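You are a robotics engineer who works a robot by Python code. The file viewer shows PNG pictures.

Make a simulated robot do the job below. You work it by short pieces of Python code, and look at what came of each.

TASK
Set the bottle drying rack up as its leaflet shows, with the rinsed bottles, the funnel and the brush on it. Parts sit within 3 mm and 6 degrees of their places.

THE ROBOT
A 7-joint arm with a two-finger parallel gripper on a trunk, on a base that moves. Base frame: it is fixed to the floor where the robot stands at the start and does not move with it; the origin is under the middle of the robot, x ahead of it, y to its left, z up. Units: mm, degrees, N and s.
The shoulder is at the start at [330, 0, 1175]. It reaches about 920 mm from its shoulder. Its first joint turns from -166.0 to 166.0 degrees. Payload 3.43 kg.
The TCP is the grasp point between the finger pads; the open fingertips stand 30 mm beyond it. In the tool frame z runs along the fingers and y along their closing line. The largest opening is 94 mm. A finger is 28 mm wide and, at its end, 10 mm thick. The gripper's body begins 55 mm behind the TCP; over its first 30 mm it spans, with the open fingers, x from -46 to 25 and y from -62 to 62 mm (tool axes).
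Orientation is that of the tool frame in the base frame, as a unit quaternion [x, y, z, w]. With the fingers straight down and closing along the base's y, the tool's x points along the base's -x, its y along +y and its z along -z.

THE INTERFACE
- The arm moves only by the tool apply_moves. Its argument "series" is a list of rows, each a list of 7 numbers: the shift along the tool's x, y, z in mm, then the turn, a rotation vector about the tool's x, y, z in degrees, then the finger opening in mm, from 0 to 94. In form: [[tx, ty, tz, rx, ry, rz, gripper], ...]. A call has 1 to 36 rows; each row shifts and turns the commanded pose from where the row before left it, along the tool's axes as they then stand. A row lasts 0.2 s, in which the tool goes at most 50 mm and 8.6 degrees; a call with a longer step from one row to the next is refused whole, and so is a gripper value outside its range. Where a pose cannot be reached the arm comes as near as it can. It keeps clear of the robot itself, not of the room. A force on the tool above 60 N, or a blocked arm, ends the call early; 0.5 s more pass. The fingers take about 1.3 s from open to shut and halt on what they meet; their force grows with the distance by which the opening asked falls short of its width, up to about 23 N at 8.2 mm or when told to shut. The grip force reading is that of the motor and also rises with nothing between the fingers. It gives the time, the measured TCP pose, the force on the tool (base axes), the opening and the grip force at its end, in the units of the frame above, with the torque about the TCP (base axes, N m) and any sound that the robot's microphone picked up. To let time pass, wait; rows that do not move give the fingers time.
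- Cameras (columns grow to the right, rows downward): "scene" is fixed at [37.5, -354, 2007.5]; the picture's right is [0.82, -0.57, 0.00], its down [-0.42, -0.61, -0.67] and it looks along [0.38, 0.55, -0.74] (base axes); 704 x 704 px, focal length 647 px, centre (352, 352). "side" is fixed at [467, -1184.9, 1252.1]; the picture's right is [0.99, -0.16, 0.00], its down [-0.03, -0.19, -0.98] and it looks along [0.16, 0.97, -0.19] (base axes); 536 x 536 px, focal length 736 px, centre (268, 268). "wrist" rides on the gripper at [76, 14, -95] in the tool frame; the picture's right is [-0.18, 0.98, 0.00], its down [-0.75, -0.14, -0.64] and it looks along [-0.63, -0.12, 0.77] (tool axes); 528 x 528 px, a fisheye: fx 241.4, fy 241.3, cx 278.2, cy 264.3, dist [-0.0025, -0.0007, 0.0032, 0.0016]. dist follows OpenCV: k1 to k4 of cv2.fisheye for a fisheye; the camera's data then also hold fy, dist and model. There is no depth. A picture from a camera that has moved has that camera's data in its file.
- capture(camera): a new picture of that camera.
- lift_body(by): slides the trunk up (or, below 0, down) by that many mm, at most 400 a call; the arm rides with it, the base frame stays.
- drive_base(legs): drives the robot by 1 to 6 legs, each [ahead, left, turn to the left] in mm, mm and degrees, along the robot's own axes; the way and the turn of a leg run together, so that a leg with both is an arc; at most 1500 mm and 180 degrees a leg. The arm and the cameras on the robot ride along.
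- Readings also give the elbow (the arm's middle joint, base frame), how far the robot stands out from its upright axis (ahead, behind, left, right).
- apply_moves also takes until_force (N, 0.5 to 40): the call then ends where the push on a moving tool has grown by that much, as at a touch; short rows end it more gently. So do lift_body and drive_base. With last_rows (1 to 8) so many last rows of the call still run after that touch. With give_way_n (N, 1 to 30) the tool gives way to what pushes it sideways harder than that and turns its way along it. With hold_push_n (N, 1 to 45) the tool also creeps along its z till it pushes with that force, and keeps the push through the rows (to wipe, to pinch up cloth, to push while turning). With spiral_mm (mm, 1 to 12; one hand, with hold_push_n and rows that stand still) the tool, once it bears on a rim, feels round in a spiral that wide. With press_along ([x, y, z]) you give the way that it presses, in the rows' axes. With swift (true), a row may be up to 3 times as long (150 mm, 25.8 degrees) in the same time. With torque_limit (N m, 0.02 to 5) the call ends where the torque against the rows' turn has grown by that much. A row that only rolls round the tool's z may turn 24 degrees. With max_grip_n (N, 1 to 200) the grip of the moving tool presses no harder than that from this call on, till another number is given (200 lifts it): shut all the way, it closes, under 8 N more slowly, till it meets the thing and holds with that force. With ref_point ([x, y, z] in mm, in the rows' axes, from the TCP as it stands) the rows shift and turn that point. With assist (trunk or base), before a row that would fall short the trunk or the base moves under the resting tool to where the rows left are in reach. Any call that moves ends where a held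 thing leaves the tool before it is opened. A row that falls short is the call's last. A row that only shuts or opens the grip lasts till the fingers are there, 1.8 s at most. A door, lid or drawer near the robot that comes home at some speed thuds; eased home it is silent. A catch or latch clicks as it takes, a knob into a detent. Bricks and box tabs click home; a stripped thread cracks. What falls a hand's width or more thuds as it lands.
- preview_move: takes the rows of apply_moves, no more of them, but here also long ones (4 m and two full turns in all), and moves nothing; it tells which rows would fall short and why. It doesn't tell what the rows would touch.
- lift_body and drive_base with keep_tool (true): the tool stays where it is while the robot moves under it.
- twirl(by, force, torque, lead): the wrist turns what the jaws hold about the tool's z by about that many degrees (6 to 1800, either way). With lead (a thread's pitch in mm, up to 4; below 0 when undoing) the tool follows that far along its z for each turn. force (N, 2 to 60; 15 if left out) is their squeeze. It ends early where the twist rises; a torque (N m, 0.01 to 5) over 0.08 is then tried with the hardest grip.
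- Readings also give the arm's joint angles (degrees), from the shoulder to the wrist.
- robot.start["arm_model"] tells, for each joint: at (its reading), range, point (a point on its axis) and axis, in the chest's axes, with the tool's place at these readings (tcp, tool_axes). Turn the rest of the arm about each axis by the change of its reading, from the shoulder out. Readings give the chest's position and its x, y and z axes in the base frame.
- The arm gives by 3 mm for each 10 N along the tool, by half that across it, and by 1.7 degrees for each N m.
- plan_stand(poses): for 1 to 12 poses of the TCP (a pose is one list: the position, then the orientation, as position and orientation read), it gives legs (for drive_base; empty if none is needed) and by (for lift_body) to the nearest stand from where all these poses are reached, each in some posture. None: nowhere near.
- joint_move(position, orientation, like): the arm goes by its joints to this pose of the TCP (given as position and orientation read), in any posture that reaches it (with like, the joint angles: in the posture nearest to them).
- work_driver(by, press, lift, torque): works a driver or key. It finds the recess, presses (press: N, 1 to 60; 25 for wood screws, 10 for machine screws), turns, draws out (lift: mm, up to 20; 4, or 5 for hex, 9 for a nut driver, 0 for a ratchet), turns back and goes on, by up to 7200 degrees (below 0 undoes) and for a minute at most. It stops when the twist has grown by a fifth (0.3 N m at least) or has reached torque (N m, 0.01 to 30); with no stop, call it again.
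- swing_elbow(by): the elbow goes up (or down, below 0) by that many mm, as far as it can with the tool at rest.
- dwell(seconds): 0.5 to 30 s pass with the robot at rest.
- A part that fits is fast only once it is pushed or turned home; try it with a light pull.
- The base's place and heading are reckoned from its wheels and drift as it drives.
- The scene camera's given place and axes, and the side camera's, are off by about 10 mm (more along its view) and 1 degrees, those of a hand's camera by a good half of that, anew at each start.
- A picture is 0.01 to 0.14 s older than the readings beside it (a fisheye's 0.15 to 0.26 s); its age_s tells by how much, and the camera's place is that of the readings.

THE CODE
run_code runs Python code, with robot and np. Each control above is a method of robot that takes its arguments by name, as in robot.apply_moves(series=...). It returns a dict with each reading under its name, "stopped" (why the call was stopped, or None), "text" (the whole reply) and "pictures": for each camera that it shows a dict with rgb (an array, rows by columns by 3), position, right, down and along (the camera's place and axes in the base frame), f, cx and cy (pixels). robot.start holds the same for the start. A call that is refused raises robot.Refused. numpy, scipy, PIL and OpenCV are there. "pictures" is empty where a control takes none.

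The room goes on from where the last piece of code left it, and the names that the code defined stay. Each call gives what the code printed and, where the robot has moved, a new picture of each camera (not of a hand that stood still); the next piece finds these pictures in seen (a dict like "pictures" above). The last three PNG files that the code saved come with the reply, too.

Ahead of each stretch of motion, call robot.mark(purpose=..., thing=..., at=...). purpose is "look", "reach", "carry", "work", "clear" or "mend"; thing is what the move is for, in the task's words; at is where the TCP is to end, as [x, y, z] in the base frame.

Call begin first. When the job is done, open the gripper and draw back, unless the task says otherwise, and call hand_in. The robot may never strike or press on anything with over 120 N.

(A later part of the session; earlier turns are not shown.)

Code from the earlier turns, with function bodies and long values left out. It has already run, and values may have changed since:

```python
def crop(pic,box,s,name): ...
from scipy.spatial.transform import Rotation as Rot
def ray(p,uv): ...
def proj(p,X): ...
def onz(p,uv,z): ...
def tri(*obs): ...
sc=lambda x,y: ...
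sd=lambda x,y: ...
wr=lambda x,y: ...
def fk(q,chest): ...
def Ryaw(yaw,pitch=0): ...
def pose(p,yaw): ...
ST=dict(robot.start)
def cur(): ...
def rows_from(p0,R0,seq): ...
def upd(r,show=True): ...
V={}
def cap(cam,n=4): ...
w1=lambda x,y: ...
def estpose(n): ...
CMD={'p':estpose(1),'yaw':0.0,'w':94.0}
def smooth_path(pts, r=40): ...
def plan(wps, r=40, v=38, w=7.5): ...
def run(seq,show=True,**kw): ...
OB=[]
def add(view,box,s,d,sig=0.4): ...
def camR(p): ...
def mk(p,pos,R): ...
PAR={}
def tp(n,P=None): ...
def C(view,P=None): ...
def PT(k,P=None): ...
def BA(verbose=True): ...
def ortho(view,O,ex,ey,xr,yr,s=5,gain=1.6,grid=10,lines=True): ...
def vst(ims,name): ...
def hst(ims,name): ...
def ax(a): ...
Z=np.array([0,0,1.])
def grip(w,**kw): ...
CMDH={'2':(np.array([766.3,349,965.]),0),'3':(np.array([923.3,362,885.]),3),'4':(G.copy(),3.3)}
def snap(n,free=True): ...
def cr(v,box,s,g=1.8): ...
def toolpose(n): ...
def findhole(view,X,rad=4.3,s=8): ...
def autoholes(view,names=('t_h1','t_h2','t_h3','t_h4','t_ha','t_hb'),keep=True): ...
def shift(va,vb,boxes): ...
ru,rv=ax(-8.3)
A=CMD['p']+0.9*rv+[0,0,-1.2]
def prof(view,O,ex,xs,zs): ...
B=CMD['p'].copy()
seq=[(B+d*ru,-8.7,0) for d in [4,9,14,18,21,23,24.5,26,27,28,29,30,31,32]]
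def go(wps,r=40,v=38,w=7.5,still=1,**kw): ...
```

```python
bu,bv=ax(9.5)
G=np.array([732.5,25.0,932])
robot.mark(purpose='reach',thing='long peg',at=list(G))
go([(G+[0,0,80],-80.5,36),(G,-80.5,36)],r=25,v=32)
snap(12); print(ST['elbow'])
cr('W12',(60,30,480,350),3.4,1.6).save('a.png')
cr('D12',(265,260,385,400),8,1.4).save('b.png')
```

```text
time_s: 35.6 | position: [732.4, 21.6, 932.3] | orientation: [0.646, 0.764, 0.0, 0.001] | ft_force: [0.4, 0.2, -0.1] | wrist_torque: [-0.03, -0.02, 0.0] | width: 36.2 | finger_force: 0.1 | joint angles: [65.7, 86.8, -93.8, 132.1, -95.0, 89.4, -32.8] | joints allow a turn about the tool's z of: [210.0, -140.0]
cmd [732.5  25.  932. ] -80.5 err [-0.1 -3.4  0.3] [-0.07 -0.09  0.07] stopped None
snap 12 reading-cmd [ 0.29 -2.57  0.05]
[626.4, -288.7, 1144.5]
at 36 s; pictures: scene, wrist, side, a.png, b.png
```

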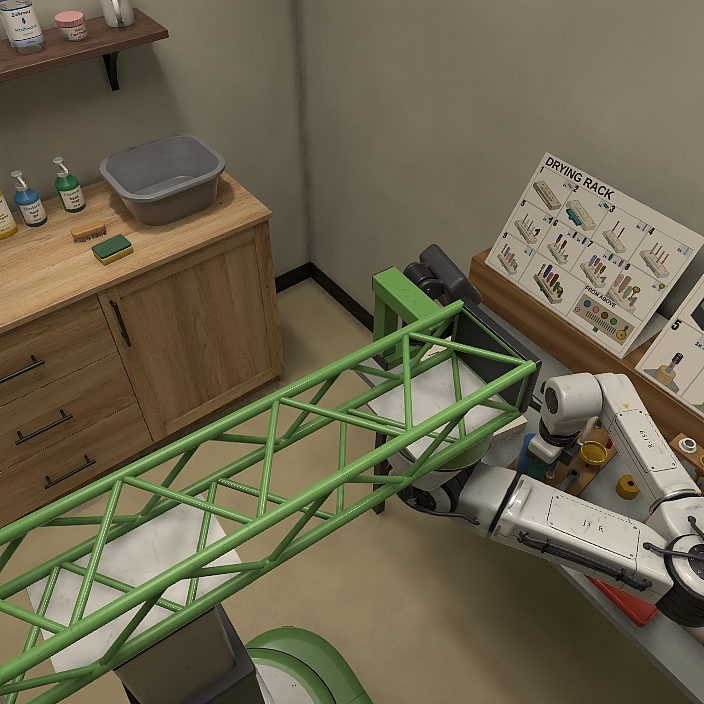

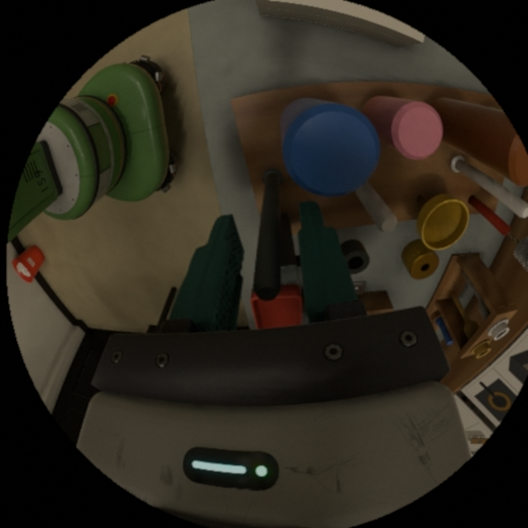

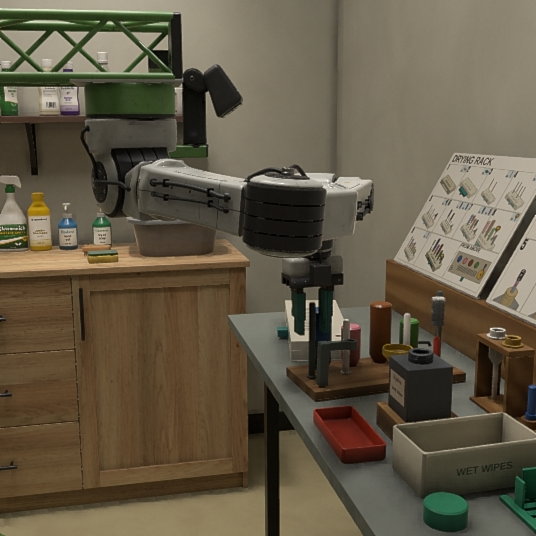

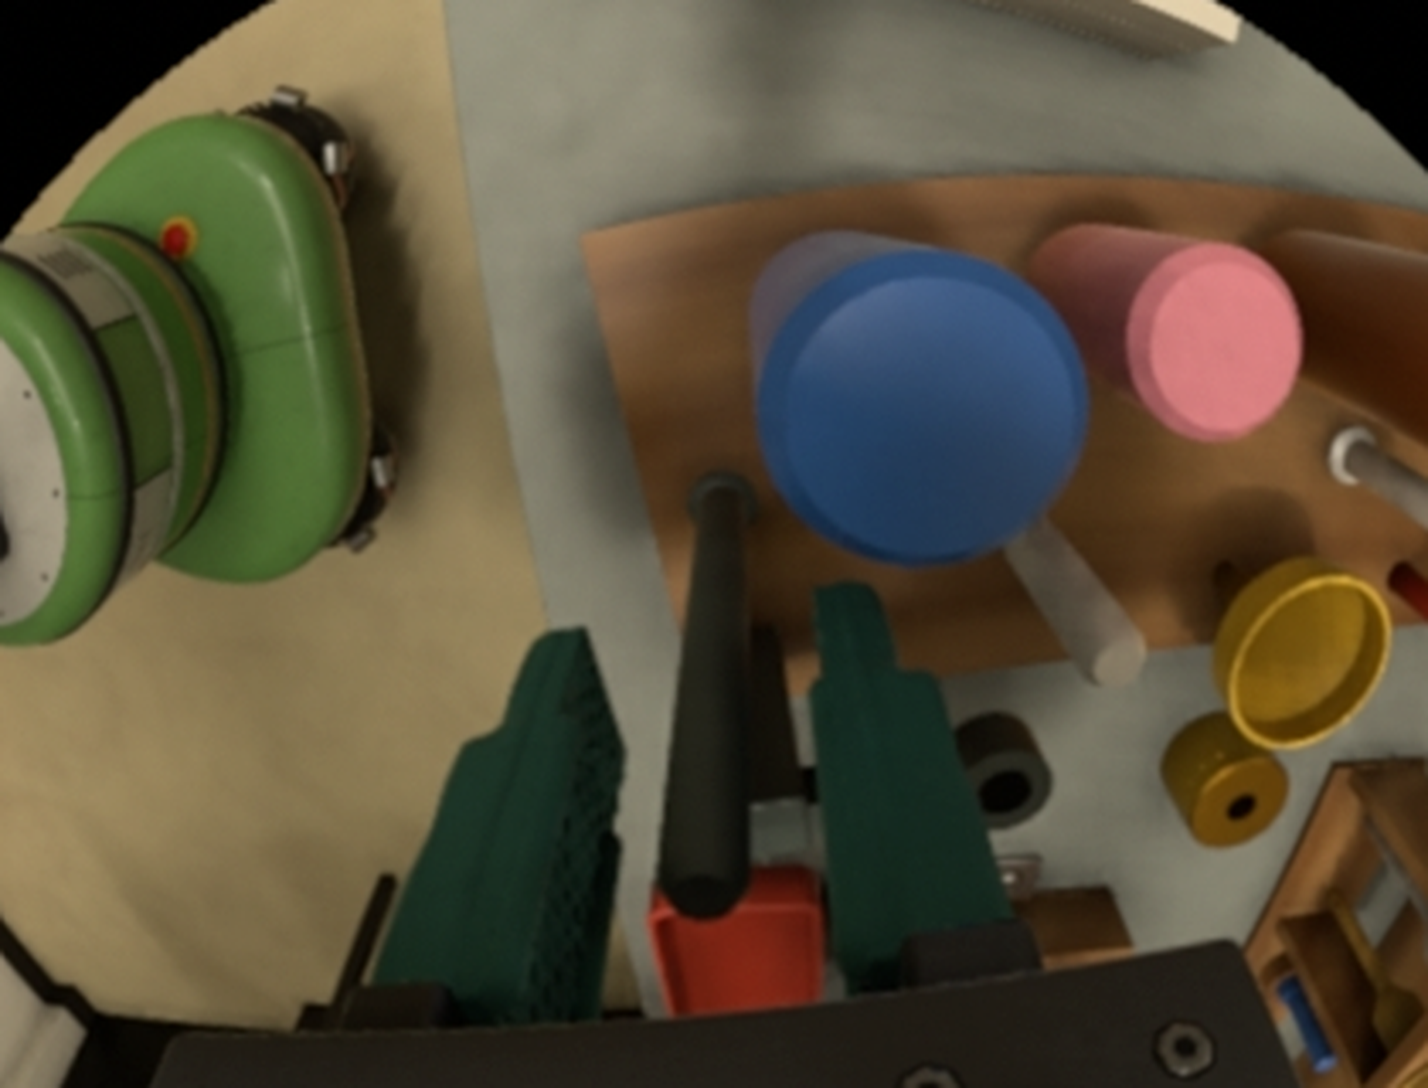

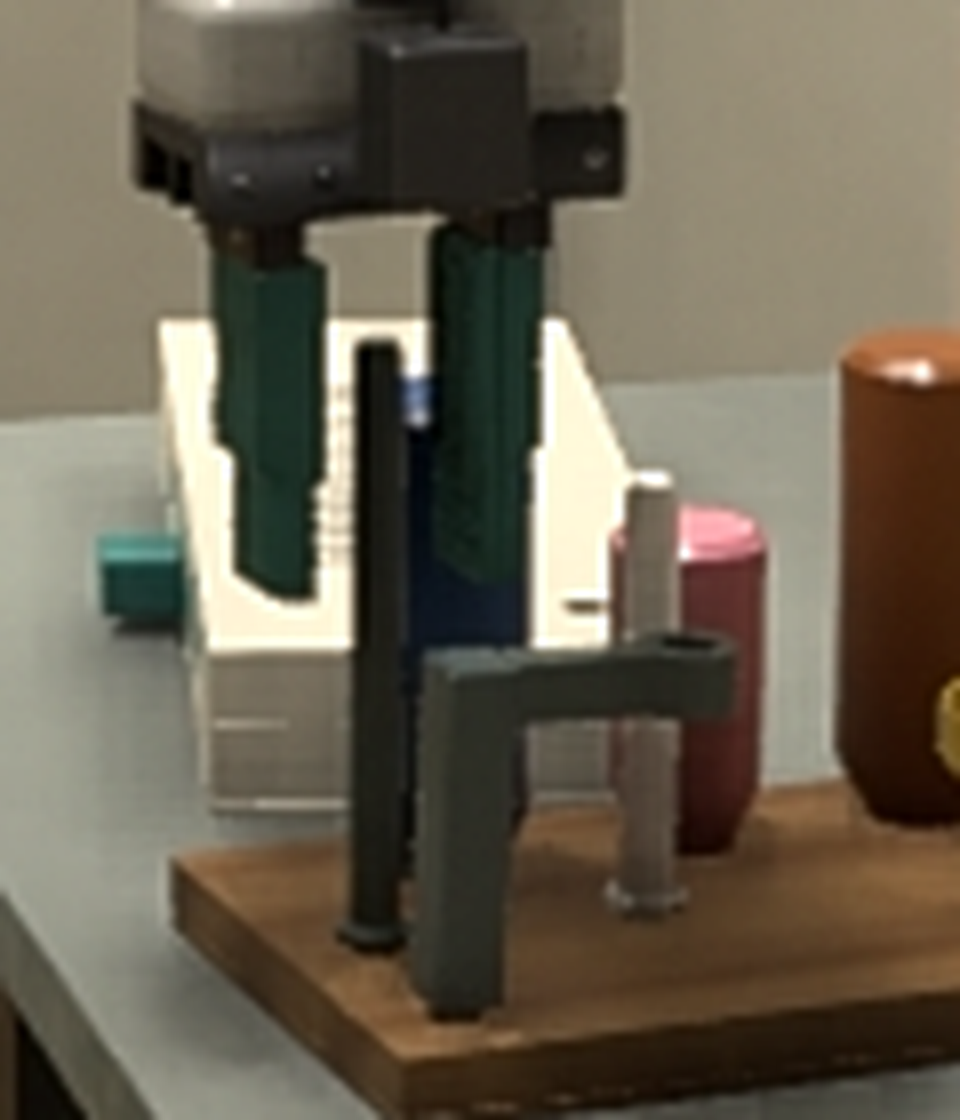

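```python
def rebias(d,ns):
    CMD['p']=CMD['p']+np.array(d,float)
    for n in ns:
        n=str(n); CMDH[n]=(CMDH[n][0]+np.array(d,float),CMDH[n][1]); V.pop(('_tp',n),None); PAR.pop('v'+n,None)
rebias([0.1,-1.4,0.3],[11,12])
add('W12',(60,30),3.4,dict(t_br=(1236,43,.6),b_nl=(581,236),L1top=(703,893),L1bot=(722,499,.5),S1top=(1117,660),S2bot=(1355,456),funnel=(1309,657),ring=(1006,792),blue=(928,415),pink=(1224,345),FL=(583,627),FR=(814,589),FLf=(626,755)))
add('S0',(400,300),4,dict(S2bot=(728,567,.7)))
BA(False)
def intool(n,X): t,R=tp(n); return R.inv().apply(np.array(X)-t)
for k in 'L1top L1bot S1top S1bot S2top S2bot L2top ring funnel blue pink t_h1 t_h2 t_h3 t_h4'.split(): print(k,PT(k))
print(PAR['W'],tp(12)[0]-CMD['p'],intool(12,PT('L1top')),intool(12,PT('L1bot')))
grip(0); snap(13)
robot.mark(purpose='carry',thing='long peg',at=list(PT('t_h1')+[0,0,114]))
go([(CMD['p']+[0,0,30],None,0)],v=15,still=0,until_force=25)
snap(14)
hst([cr(v,(220,140,320,320),5,2.5) for v in('W12','W13','W14')],'a.png')
cr('D14',(285,320,345,400),14,2).save('b.png')
```

```text
rms px 0.2940079128101424
  big W0 g_fr [-1.24  0.29]
  big W6 t_bl [-1.76  0.72]
  big D0 blue [-1.77 -0.49]
L1top [732.83  24.66 954.01]
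L1bot [732.39  24.67 819.94]
S1top [796.67  35.97 917.55]
S1bot [796.82  34.5  821.74]
S2top [914.74  55.3  917.92]
S2bot [915.26  55.03 823.46]
L2top [978.61  66.45 953.23]
ring [792.83 -11.17 894.13]
funnel [882.36  10.24 867.59]
blue [759.33  75.17 929.18]
pink [819.89  84.65 890.19]
t_h1 [848.74 447.49 842.74]
t_h2 [839.9  388.05 842.74]
t_h3 [831.07 328.71 842.74]
t_h4 [822.22 269.28 842.74]
[-3.11  4.11  5.44  0.19 -0.7  -0.37] [-0.02 -0.96 -0.31] [  1.89   0.6  -22.03] [  2.38   0.06 112.05]
time_s: 36.5 | position: [732.2, 21.9, 932.4] | orientation: [0.646, 0.764, 0.0, 0.001] | ft_force: [-0.2, 0.2, 0.0] | mean force: [0.34, 0.15, 0.1] | wrist_torque: [0.03, -0.03, 0.06] | width: 10.9 | finger_force: 23.1 | joint angles: [65.7, 86.9, -93.8, 132.2, -94.9, 89.4, -32.8] | joints allow a turn about the tool's z of: [210.0, -140.0]
cmd [732.6  23.6 932.3] -80.5 err [-0.4 -1.7  0.1] [-0.07 -0.09  0.07] stopped None
snap 13 reading-cmd [-0.01 -0.92 -0.15]
time_s: 38.1 | position: [732.9, 23.7, 962.2] | orientation: [0.646, 0.764, 0.0, 0.001] | ft_force: [0.4, -0.8, 0.1] | wrist_torque: [-0.01, -0.01, 0.03] | width: 10.8 | finger_force: 22.9 | joint angles: [65.4, 89.4, -89.7, 132.3, -90.3, 90.7, -32.4] | joints allow a turn about the tool's z of: [200.0, -140.0]
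cmd [732.6  23.6 962.3] -80.5 err [ 0.3  0.1 -0.1] [-0.07 -0.09  0.07] stopped None
snap 14 reading-cmd [-0.16  0.78 -1.35]
at 38 s; pictures: scene, wrist, side, a.png, b.png
```

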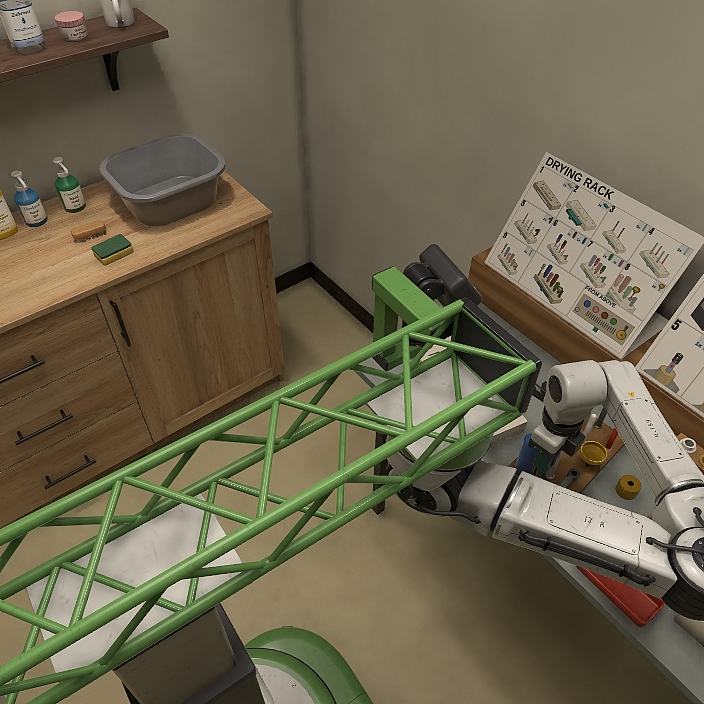

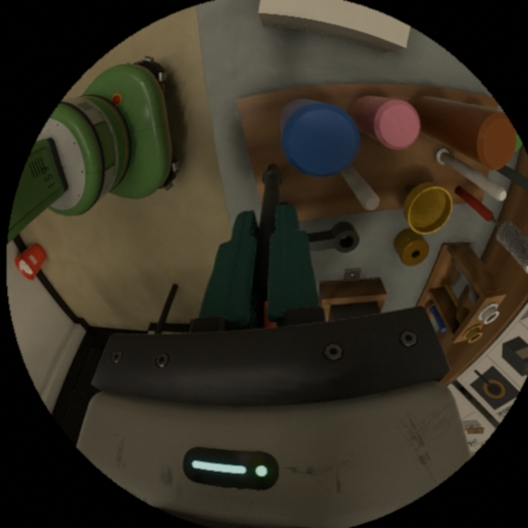

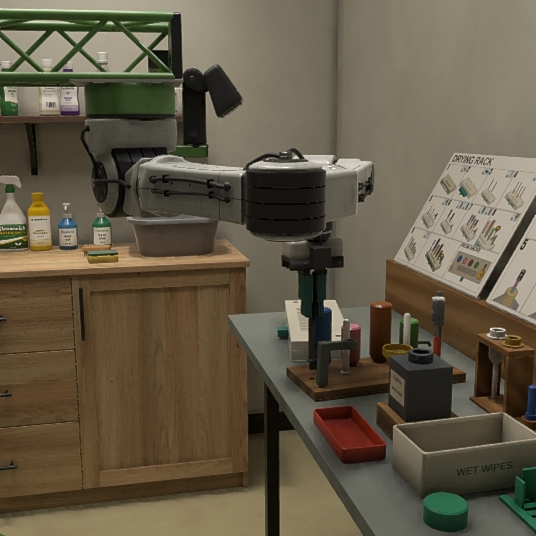

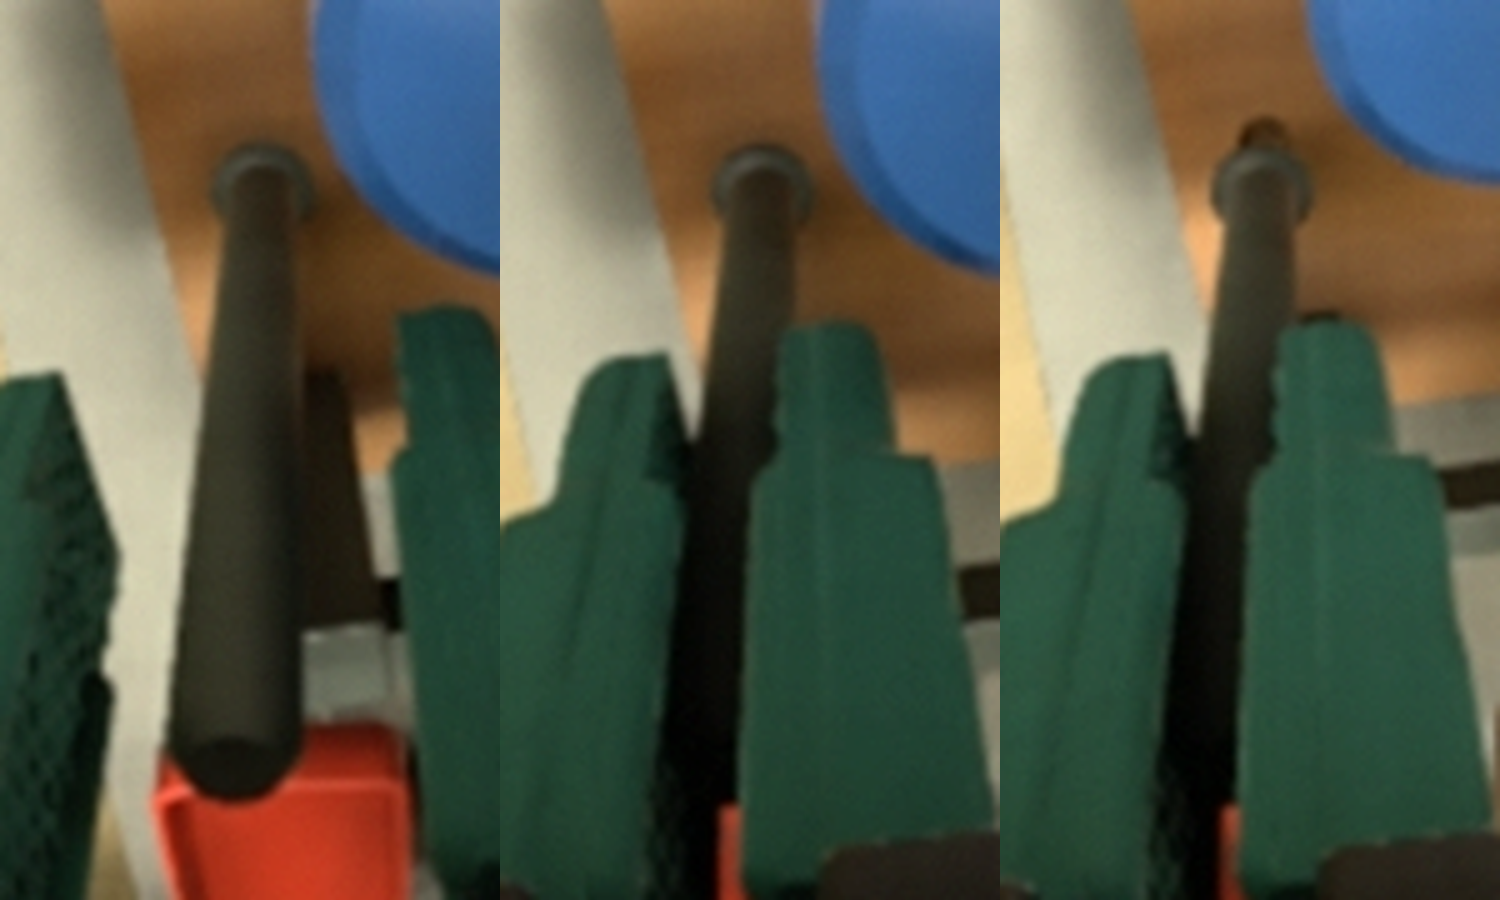

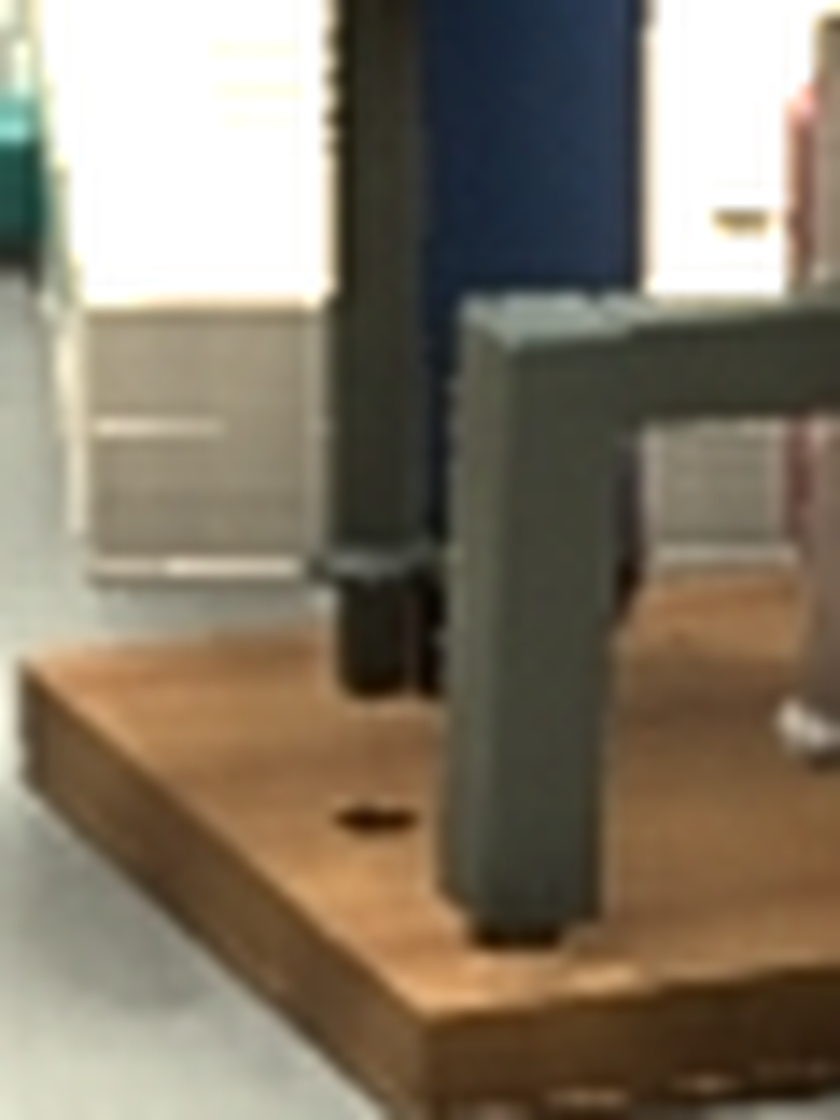

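```python
def tcp_for(X,off,yaw): return np.array(X,float)-Ryaw(yaw).apply(off)
YR=-98.3
OFF=np.array([2.35,0.05,0])
Hh=tcp_for(PT('t_h1'),OFF,YR)
go([(np.r_[CMD['p'][:2],1085],-82,0),(np.r_[Hh[:2]*0.45+CMD['p'][:2]*0.55,1085],-90,0),(np.r_[Hh[:2],1030],YR,0),(np.r_[Hh[:2],1003],YR,0)],r=[22,80,20],still=2)
snap(15)
autoholes('W15',keep=False)
cr('W15',(100,30,440,330),4,1.4).save('a.png')
cr('D15',(285,240,365,330),12,1.3).save('b.png')
```

```text
time_s: 42.2 | position: [847.5, 445.5, 1002.5] | orientation: [0.757, 0.654, 0.002, 0.001] | ft_force: [-0.3, -0.3, 0.7] | mean force: [0.15, -0.28, -0.38] | wrist_torque: [-0.02, 0.01, 0.01] | width: 10.8 | finger_force: 22.5 | joint angles: [-7.8, 99.5, -97.8, 69.9, -78.6, 85.9, -4.9] | joints allow a turn about the tool's z of: [180.0, -160.0]
cmd [ 848.35  445.17 1003.  ] -98.3 err [-0.85  0.33 -0.5 ] [ 0.06 -0.25 -0.05] stopped None
snap 15 reading-cmd [-1.29  0.77 -1.19]
W15 t_hb [-0.37 -1.14 -0.  ] dia 12.7
at 42 s; pictures: scene, wrist, side, a.png, b.png
```

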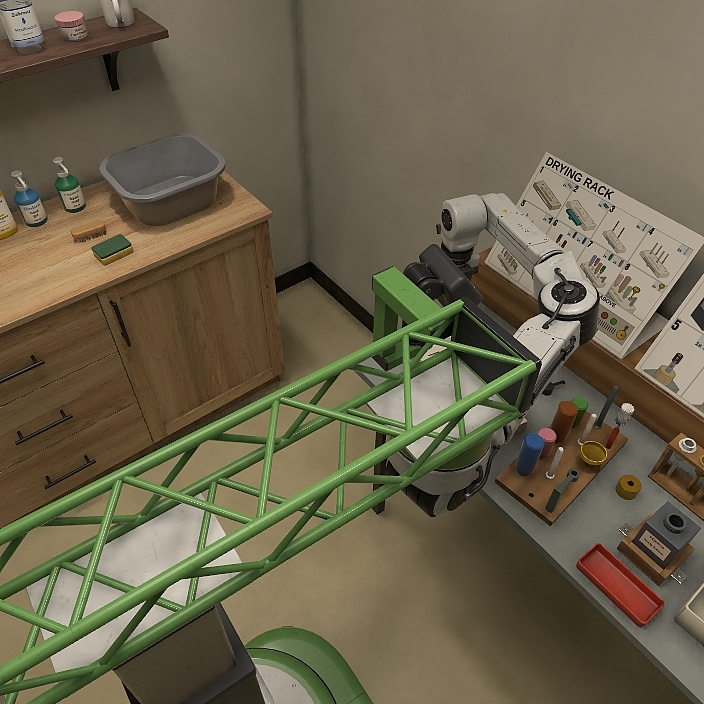

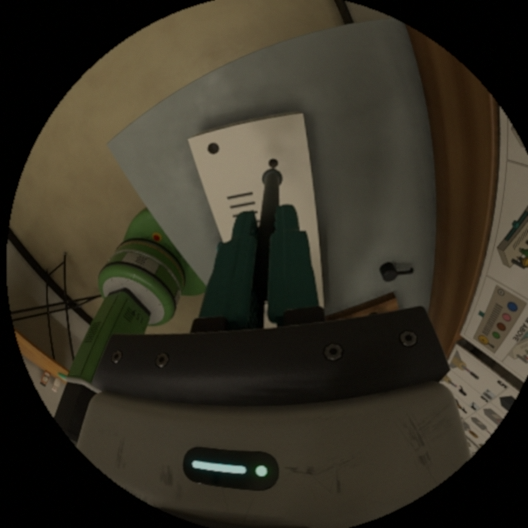

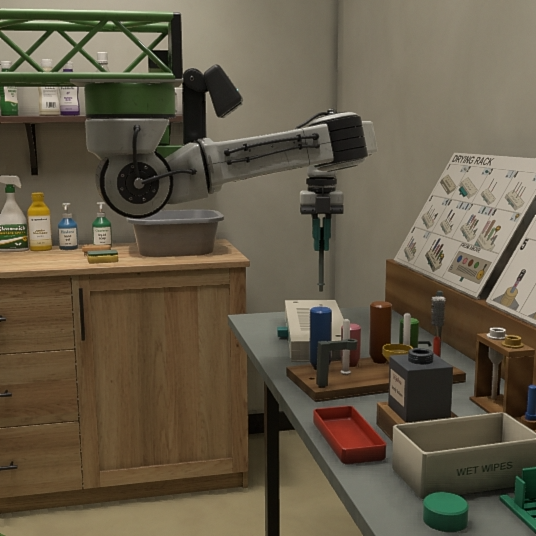

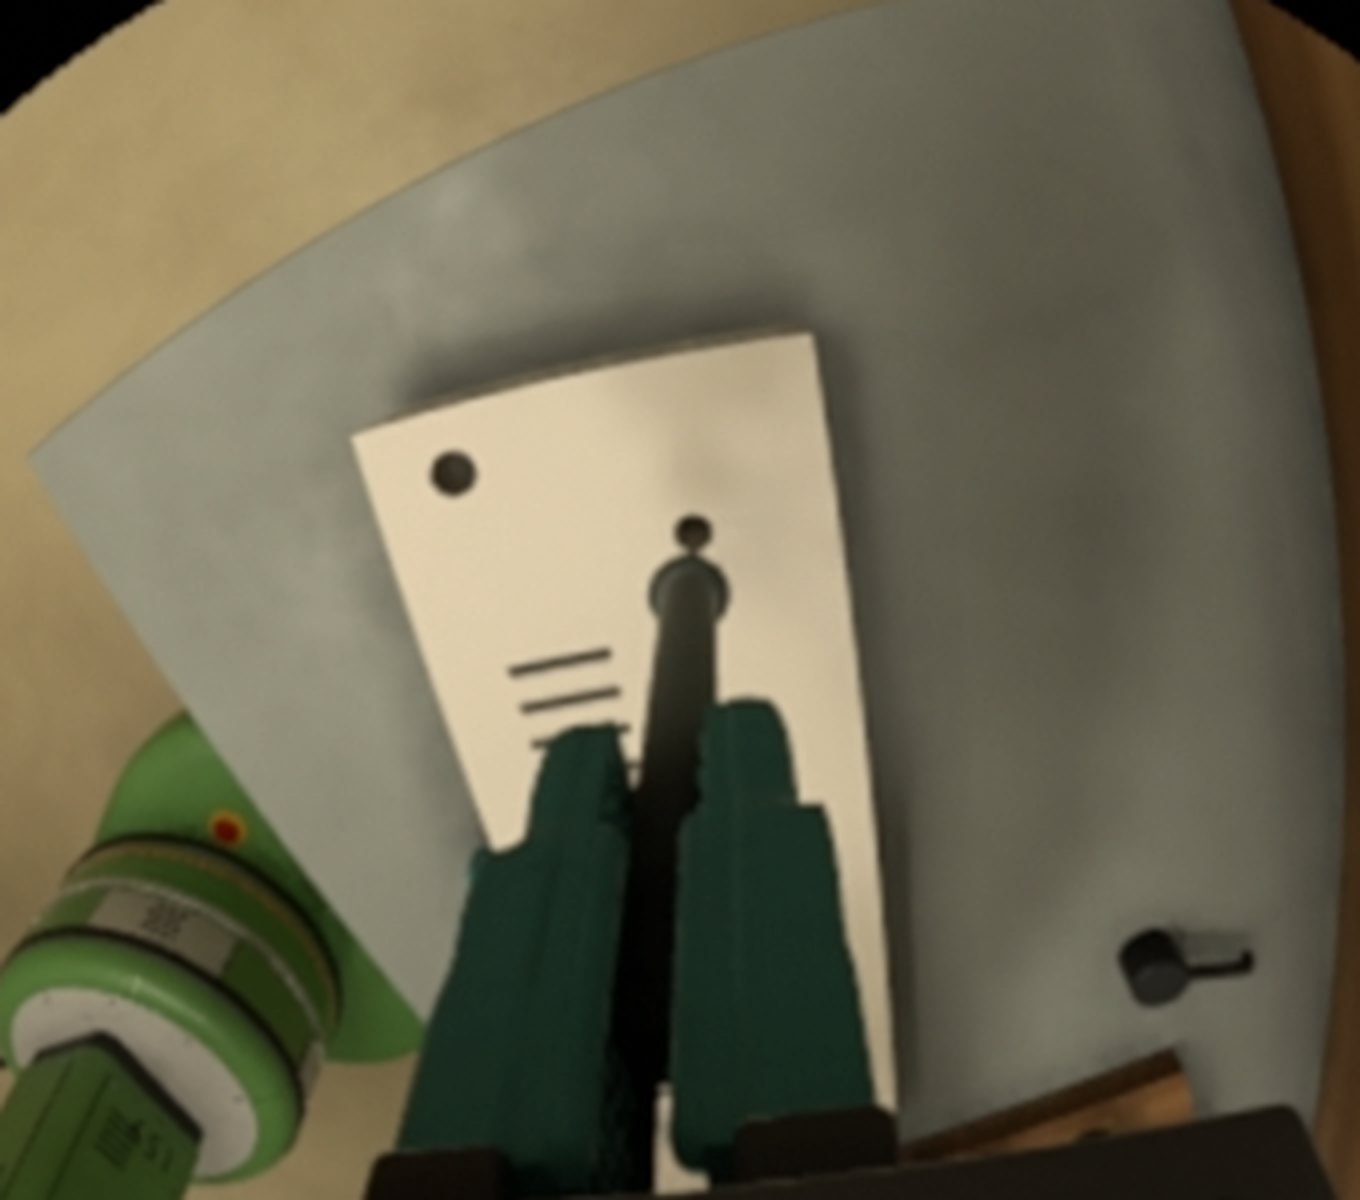

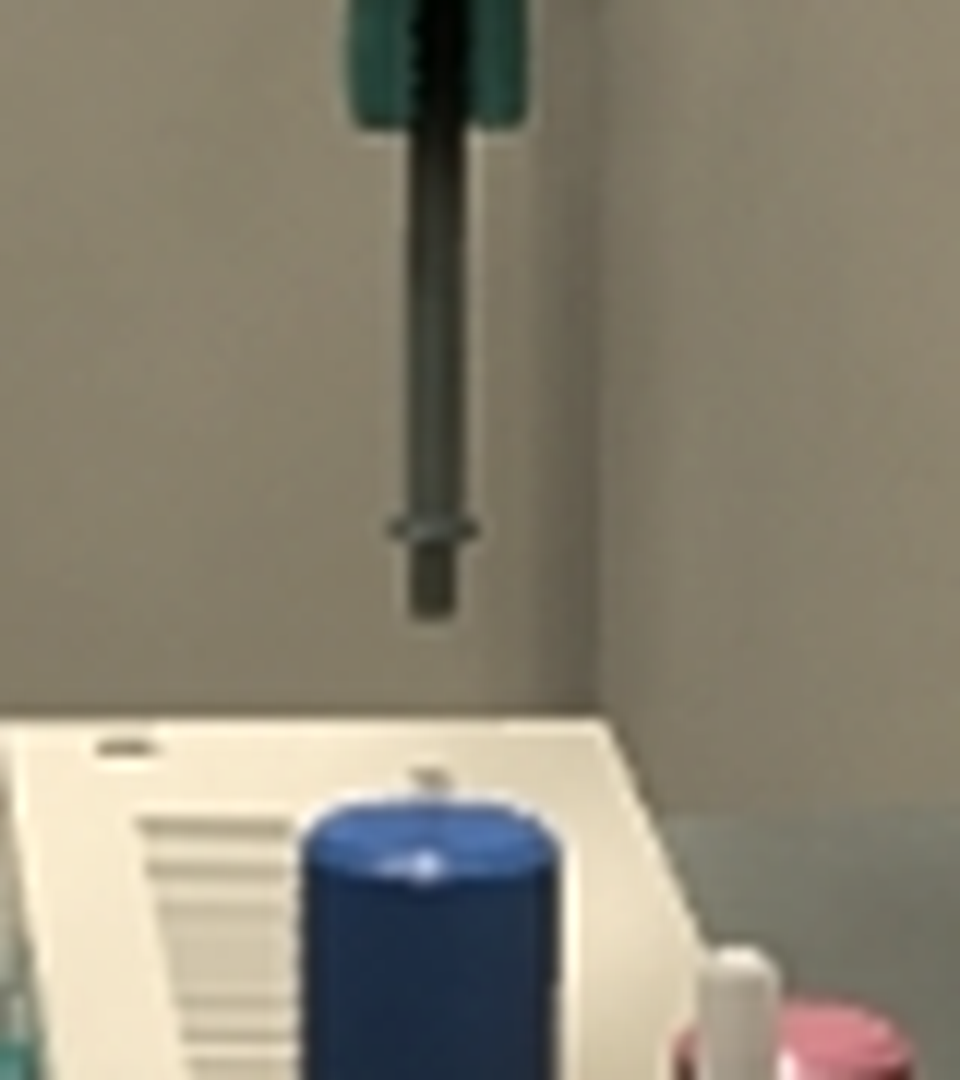

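```python
add('W15',(100,30),4,dict(t_fl=(350,436),t_bl=(814,333),t_hb=(453,473),t_h1=(693,532),t_s16a=(508,672),t_s16b=(612,652),g_tc=(27,458,.7),FL=(613,722),FR=(703,706)))
BA(False); print(PAR['W'],PAR['zt'],tp(15)[0]-CMD['p'])
cw=C('W15'); cd=C('D15')
col=tri((cw,np.array([100+689/4,30+594.5/4])),(cd,np.array([285+434/12,240+529/12])))
print('collar',col,intool(15,col[0]))
h=onz(cw,[100+693/4,30+532/4],PAR['zt'][0]); print('hole',h,PT('t_h1'))
hst([ortho('W15',np.r_[h[:2],z],[1,0,0],[0,1,0],(-16,16),(-16,16),20,1.4,grid=2) for z in(col[0][2],h[2])],'a.png')
ortho('D15',np.r_[h[:2],0],ru,Z,(-25,25),(835,905),14,1.3,grid=5).save('b.png')
```

```text
rms px 0.30618081074055736
  big W0 g_fr [-1.3   0.22]
  big W6 t_bl [-1.95  0.82]
  big D0 blue [-1.78 -0.51]
[-3.09  4.14  5.29  0.2  -0.67 -0.39] [843.02] [-0.76  0.7  -0.9 ]
collar (array([848.2 , 447.65, 892.12]), [array([ 0., -0.]), array([-0., -0.])]) [  1.68   0.03 109.98]
hole [848.2  447.61 843.02] [848.46 447.38 843.02]
at 42 s; pictures: a.png, b.png
```

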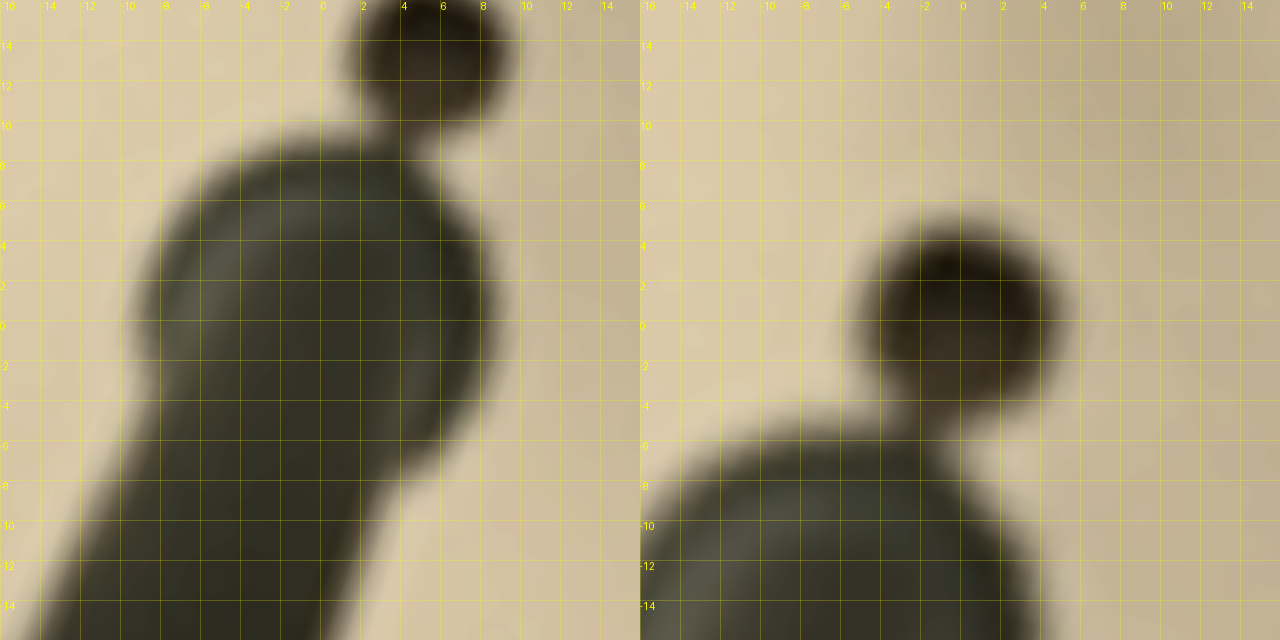

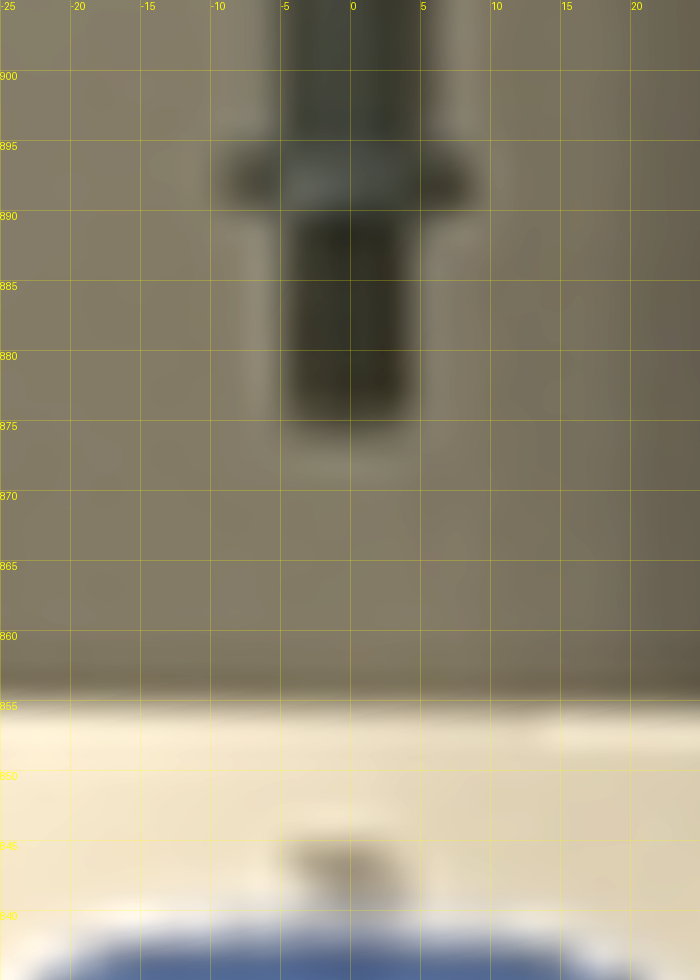

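```python
go([(CMD['p']+[0,0,-29],None,0)],v=20,still=0)
robot.mark(purpose='work',thing='long peg',at=list(CMD['p']+[0,0,-19]))
def push(f,sp=3,**kw):
    p0=CMD['p'].copy()
    if sp: kw['spiral_mm']=sp
    r=robot.apply_moves(series=[[0,0,0,0,0,0,CMD['w']]]*3,hold_push_n=f,**kw); upd(r)
    print('moved',cur()[0]-p0); return r
r=push(25)
snap(16,False)
hst([cr(v,(220,140,320,320),5,1.5) for v in('W15','W16')],'a.png')
cr('D16',(285,240,365,330),12,1.3).save('b.png')
```

```text
time_s: 43.3 | position: [847.1, 445.6, 972.5] | orientation: [0.757, 0.654, 0.002, 0.001] | ft_force: [-0.6, -0.4, 0.1] | wrist_torque: [-0.06, 0.01, -0.02] | width: 10.8 | finger_force: 23.2 | joint angles: [-7.9, 97.2, -99.3, 70.2, -80.2, 83.7, -4.5] | joints allow a turn about the tool's z of: [180.0, -160.0]
cmd [848.35 445.17 974.  ] -98.3 err [-1.25  0.43 -1.5 ] [ 0.06 -0.25 -0.05] stopped None
time_s: 48.0 | position: [847.6, 446.7, 953.2] | orientation: [0.757, 0.653, -0.001, 0.002] | ft_force: [0.3, -0.9, 0.9] | mean force: [-0.01, -0.5, 7.75] | wrist_torque: [-0.01, 0.01, -0.02] | width: 10.8 | finger_force: 23.5 | joint angles: [-8.4, 95.7, -100.3, 69.4, -81.1, 82.7, -4.7] | joints allow a turn about the tool's z of: [180.0, -160.0] | the tool went since the first touch: [0.4, 0.6, -5.8] | heard: snap | stopped in row 3: it sank and bears again, or is held from two sides; the commanded pose is now the measured one
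moved [ -0.75   1.53 -20.8 ]
snap 16 reading-cmd [ -0.65   2.73 -20.8 ]
at 48 s; pictures: scene, wrist, side, a.png, b.png
```

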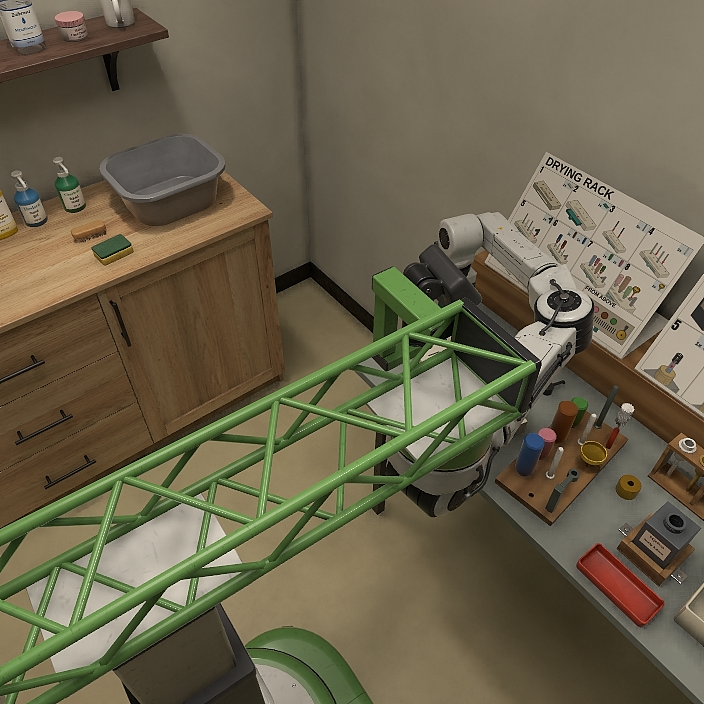

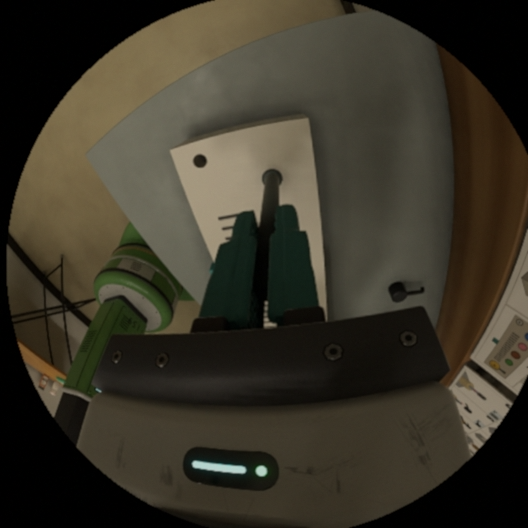

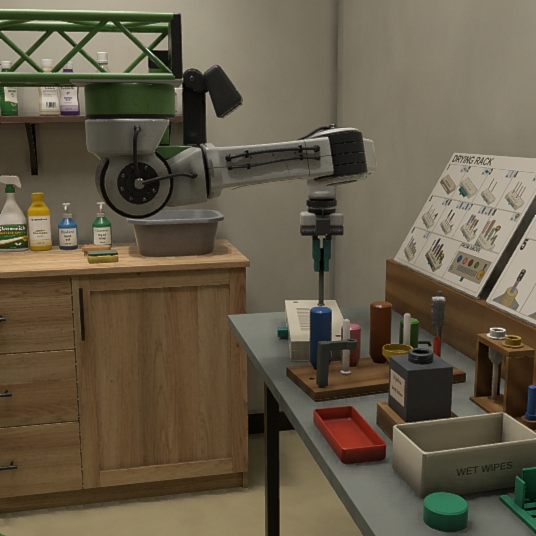

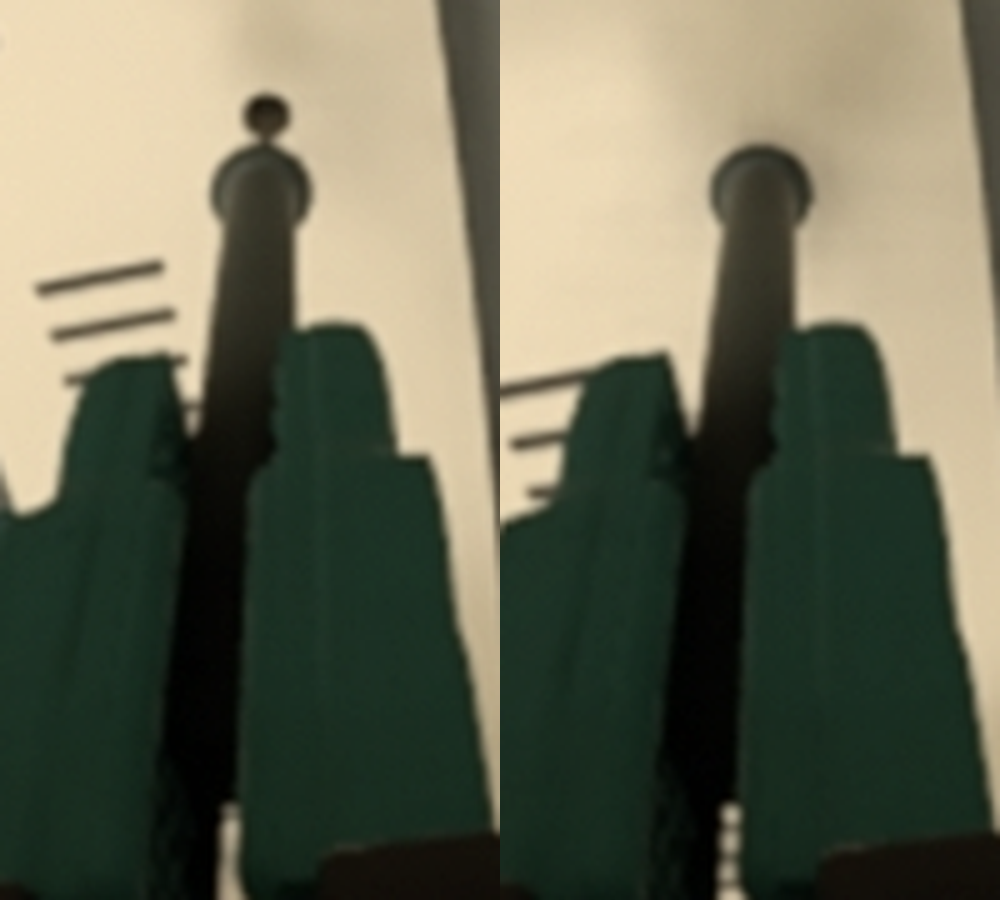

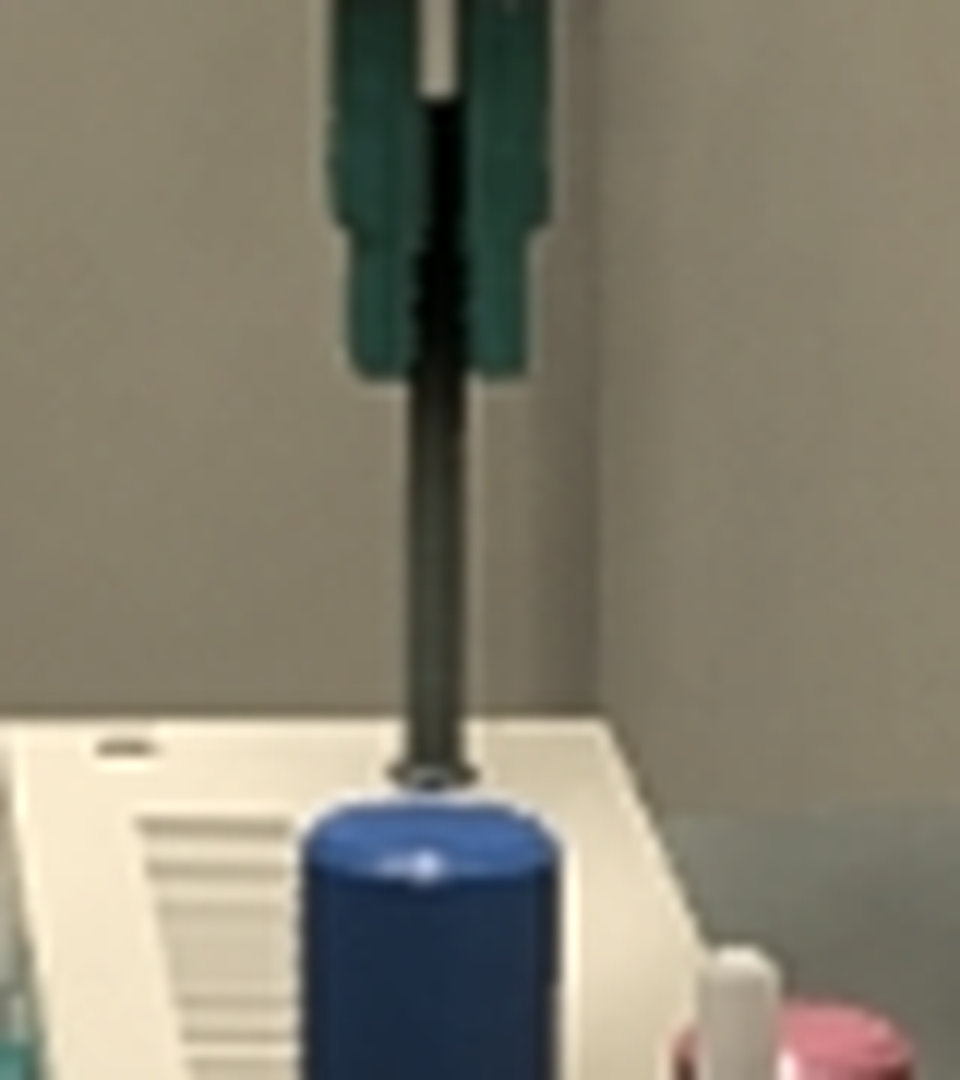

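```python
def anchor(n): CMD['p']=(estpose(n)+cur()[0])/2
anchor(16)
def pull(d=1.6):
    p=CMD['p'].copy(); r=run([(p+[0,0,d],CMD['yaw'],CMD['w'])]*4); return r
r=pull()
```

```text
time_s: 48.9 | position: [847.7, 446.7, 953.2] | orientation: [0.757, 0.653, -0.002, 0.001] | ft_force: [-1.0, -0.9, -1.9] | mean force: [-0.66, -0.27, -1.74] | wrist_torque: [-0.02, 0.06, -0.01] | width: 10.8 | finger_force: 23.0 | joint angles: [-8.4, 95.7, -100.3, 69.4, -81.1, 82.7, -4.8] | joints allow a turn about the tool's z of: [180.0, -160.0]
cmd [847.65 447.3  954.8 ] -98.3 err [ 0.05 -0.6  -1.6 ] [-0.24  0.1  -0.14] stopped None
at 49 s; pictures: scene, wrist, side
```

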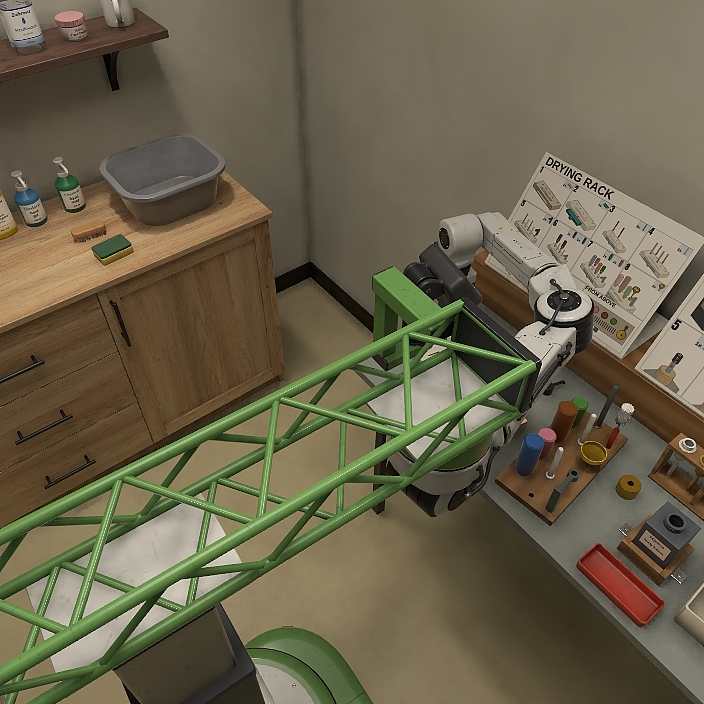

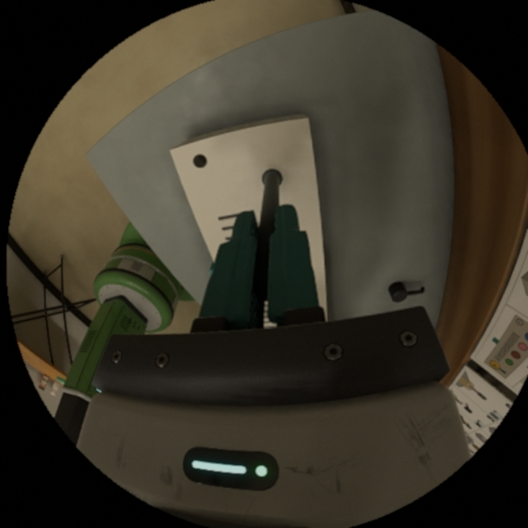

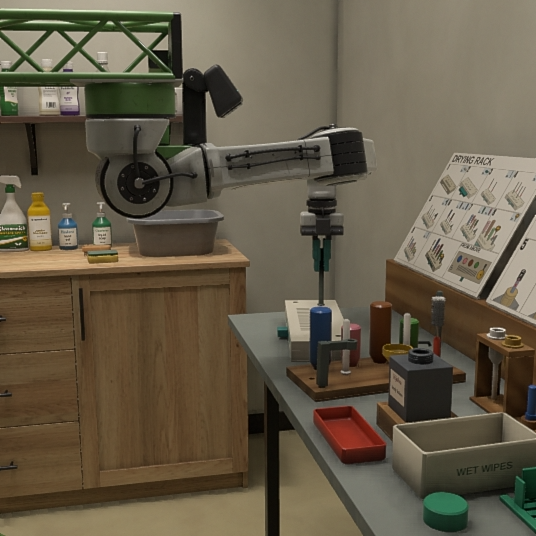

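```python
CMD['e']=np.zeros(3); EH=[]
def run(seq,show=True,**kw):
    R0=Rot.from_rotvec(CMD['e'],degrees=True)*Ryaw(CMD['yaw']); CMD['e']=np.zeros(3)
    rows=rows_from(CMD['p'],R0,[(p,Ryaw(y),g) for p,y,g in seq])
    r=robot.apply_moves(series=rows,**kw); upd(r,show)
    CMD.update(p=np.array(seq[-1][0],float),yaw=seq[-1][1],w=seq[-1][2])
    e=(cur()[1]*Ryaw(CMD['yaw']).inv()).as_rotvec(degrees=True); EH.append(np.r_[cur()[0]-CMD['p'],e])
    print('   cmd',CMD['p'],CMD['yaw'],'err',cur()[0]-CMD['p'],e)
    return r
def xy(p,z): return np.r_[np.array(p,float)[:2],z]
robot.mark(purpose='clear',thing='long peg',at=list(xy(CMD['p'],1030)))
grip(36,show=False)
G=np.array([978.6,66.4,932])
robot.mark(purpose='reach',thing='second long peg',at=list(G))
go([(xy(CMD['p'],1040),None,36),(xy(G,1025),-80.5,36),(xy(G,1000),-80.5,36)],r=[25,25],still=1)
snap(17)
cr('W17',(60,10,480,350),3.4,1.5).save('a.png')
```

```text
cmd [847.65 447.3  954.8 ] -98.3 err [ 1.65 -1.1  -0.4 ] [-0.24  0.1  -0.14]
time_s: 53.4 | position: [976.5, 65.9, 1001.9] | orientation: [0.647, 0.763, -0.001, 0.002] | ft_force: [0.0, -0.8, -0.2] | wrist_torque: [0.01, 0.0, 0.01] | width: 36.1 | finger_force: 0.1 | joint angles: [39.3, 98.4, -94.3, 81.1, -81.3, 87.1, -57.9] | joints allow a turn about the tool's z of: [230.0, -110.0]
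   cmd [ 978.6   66.4 1000. ] -80.5 err [-2.1 -0.5  1.9] [-0.24 -0.1  -0.09]
snap 17 reading-cmd [-1.66  0.6   1.66]
at 53 s; pictures: scene, wrist, side, a.png
```

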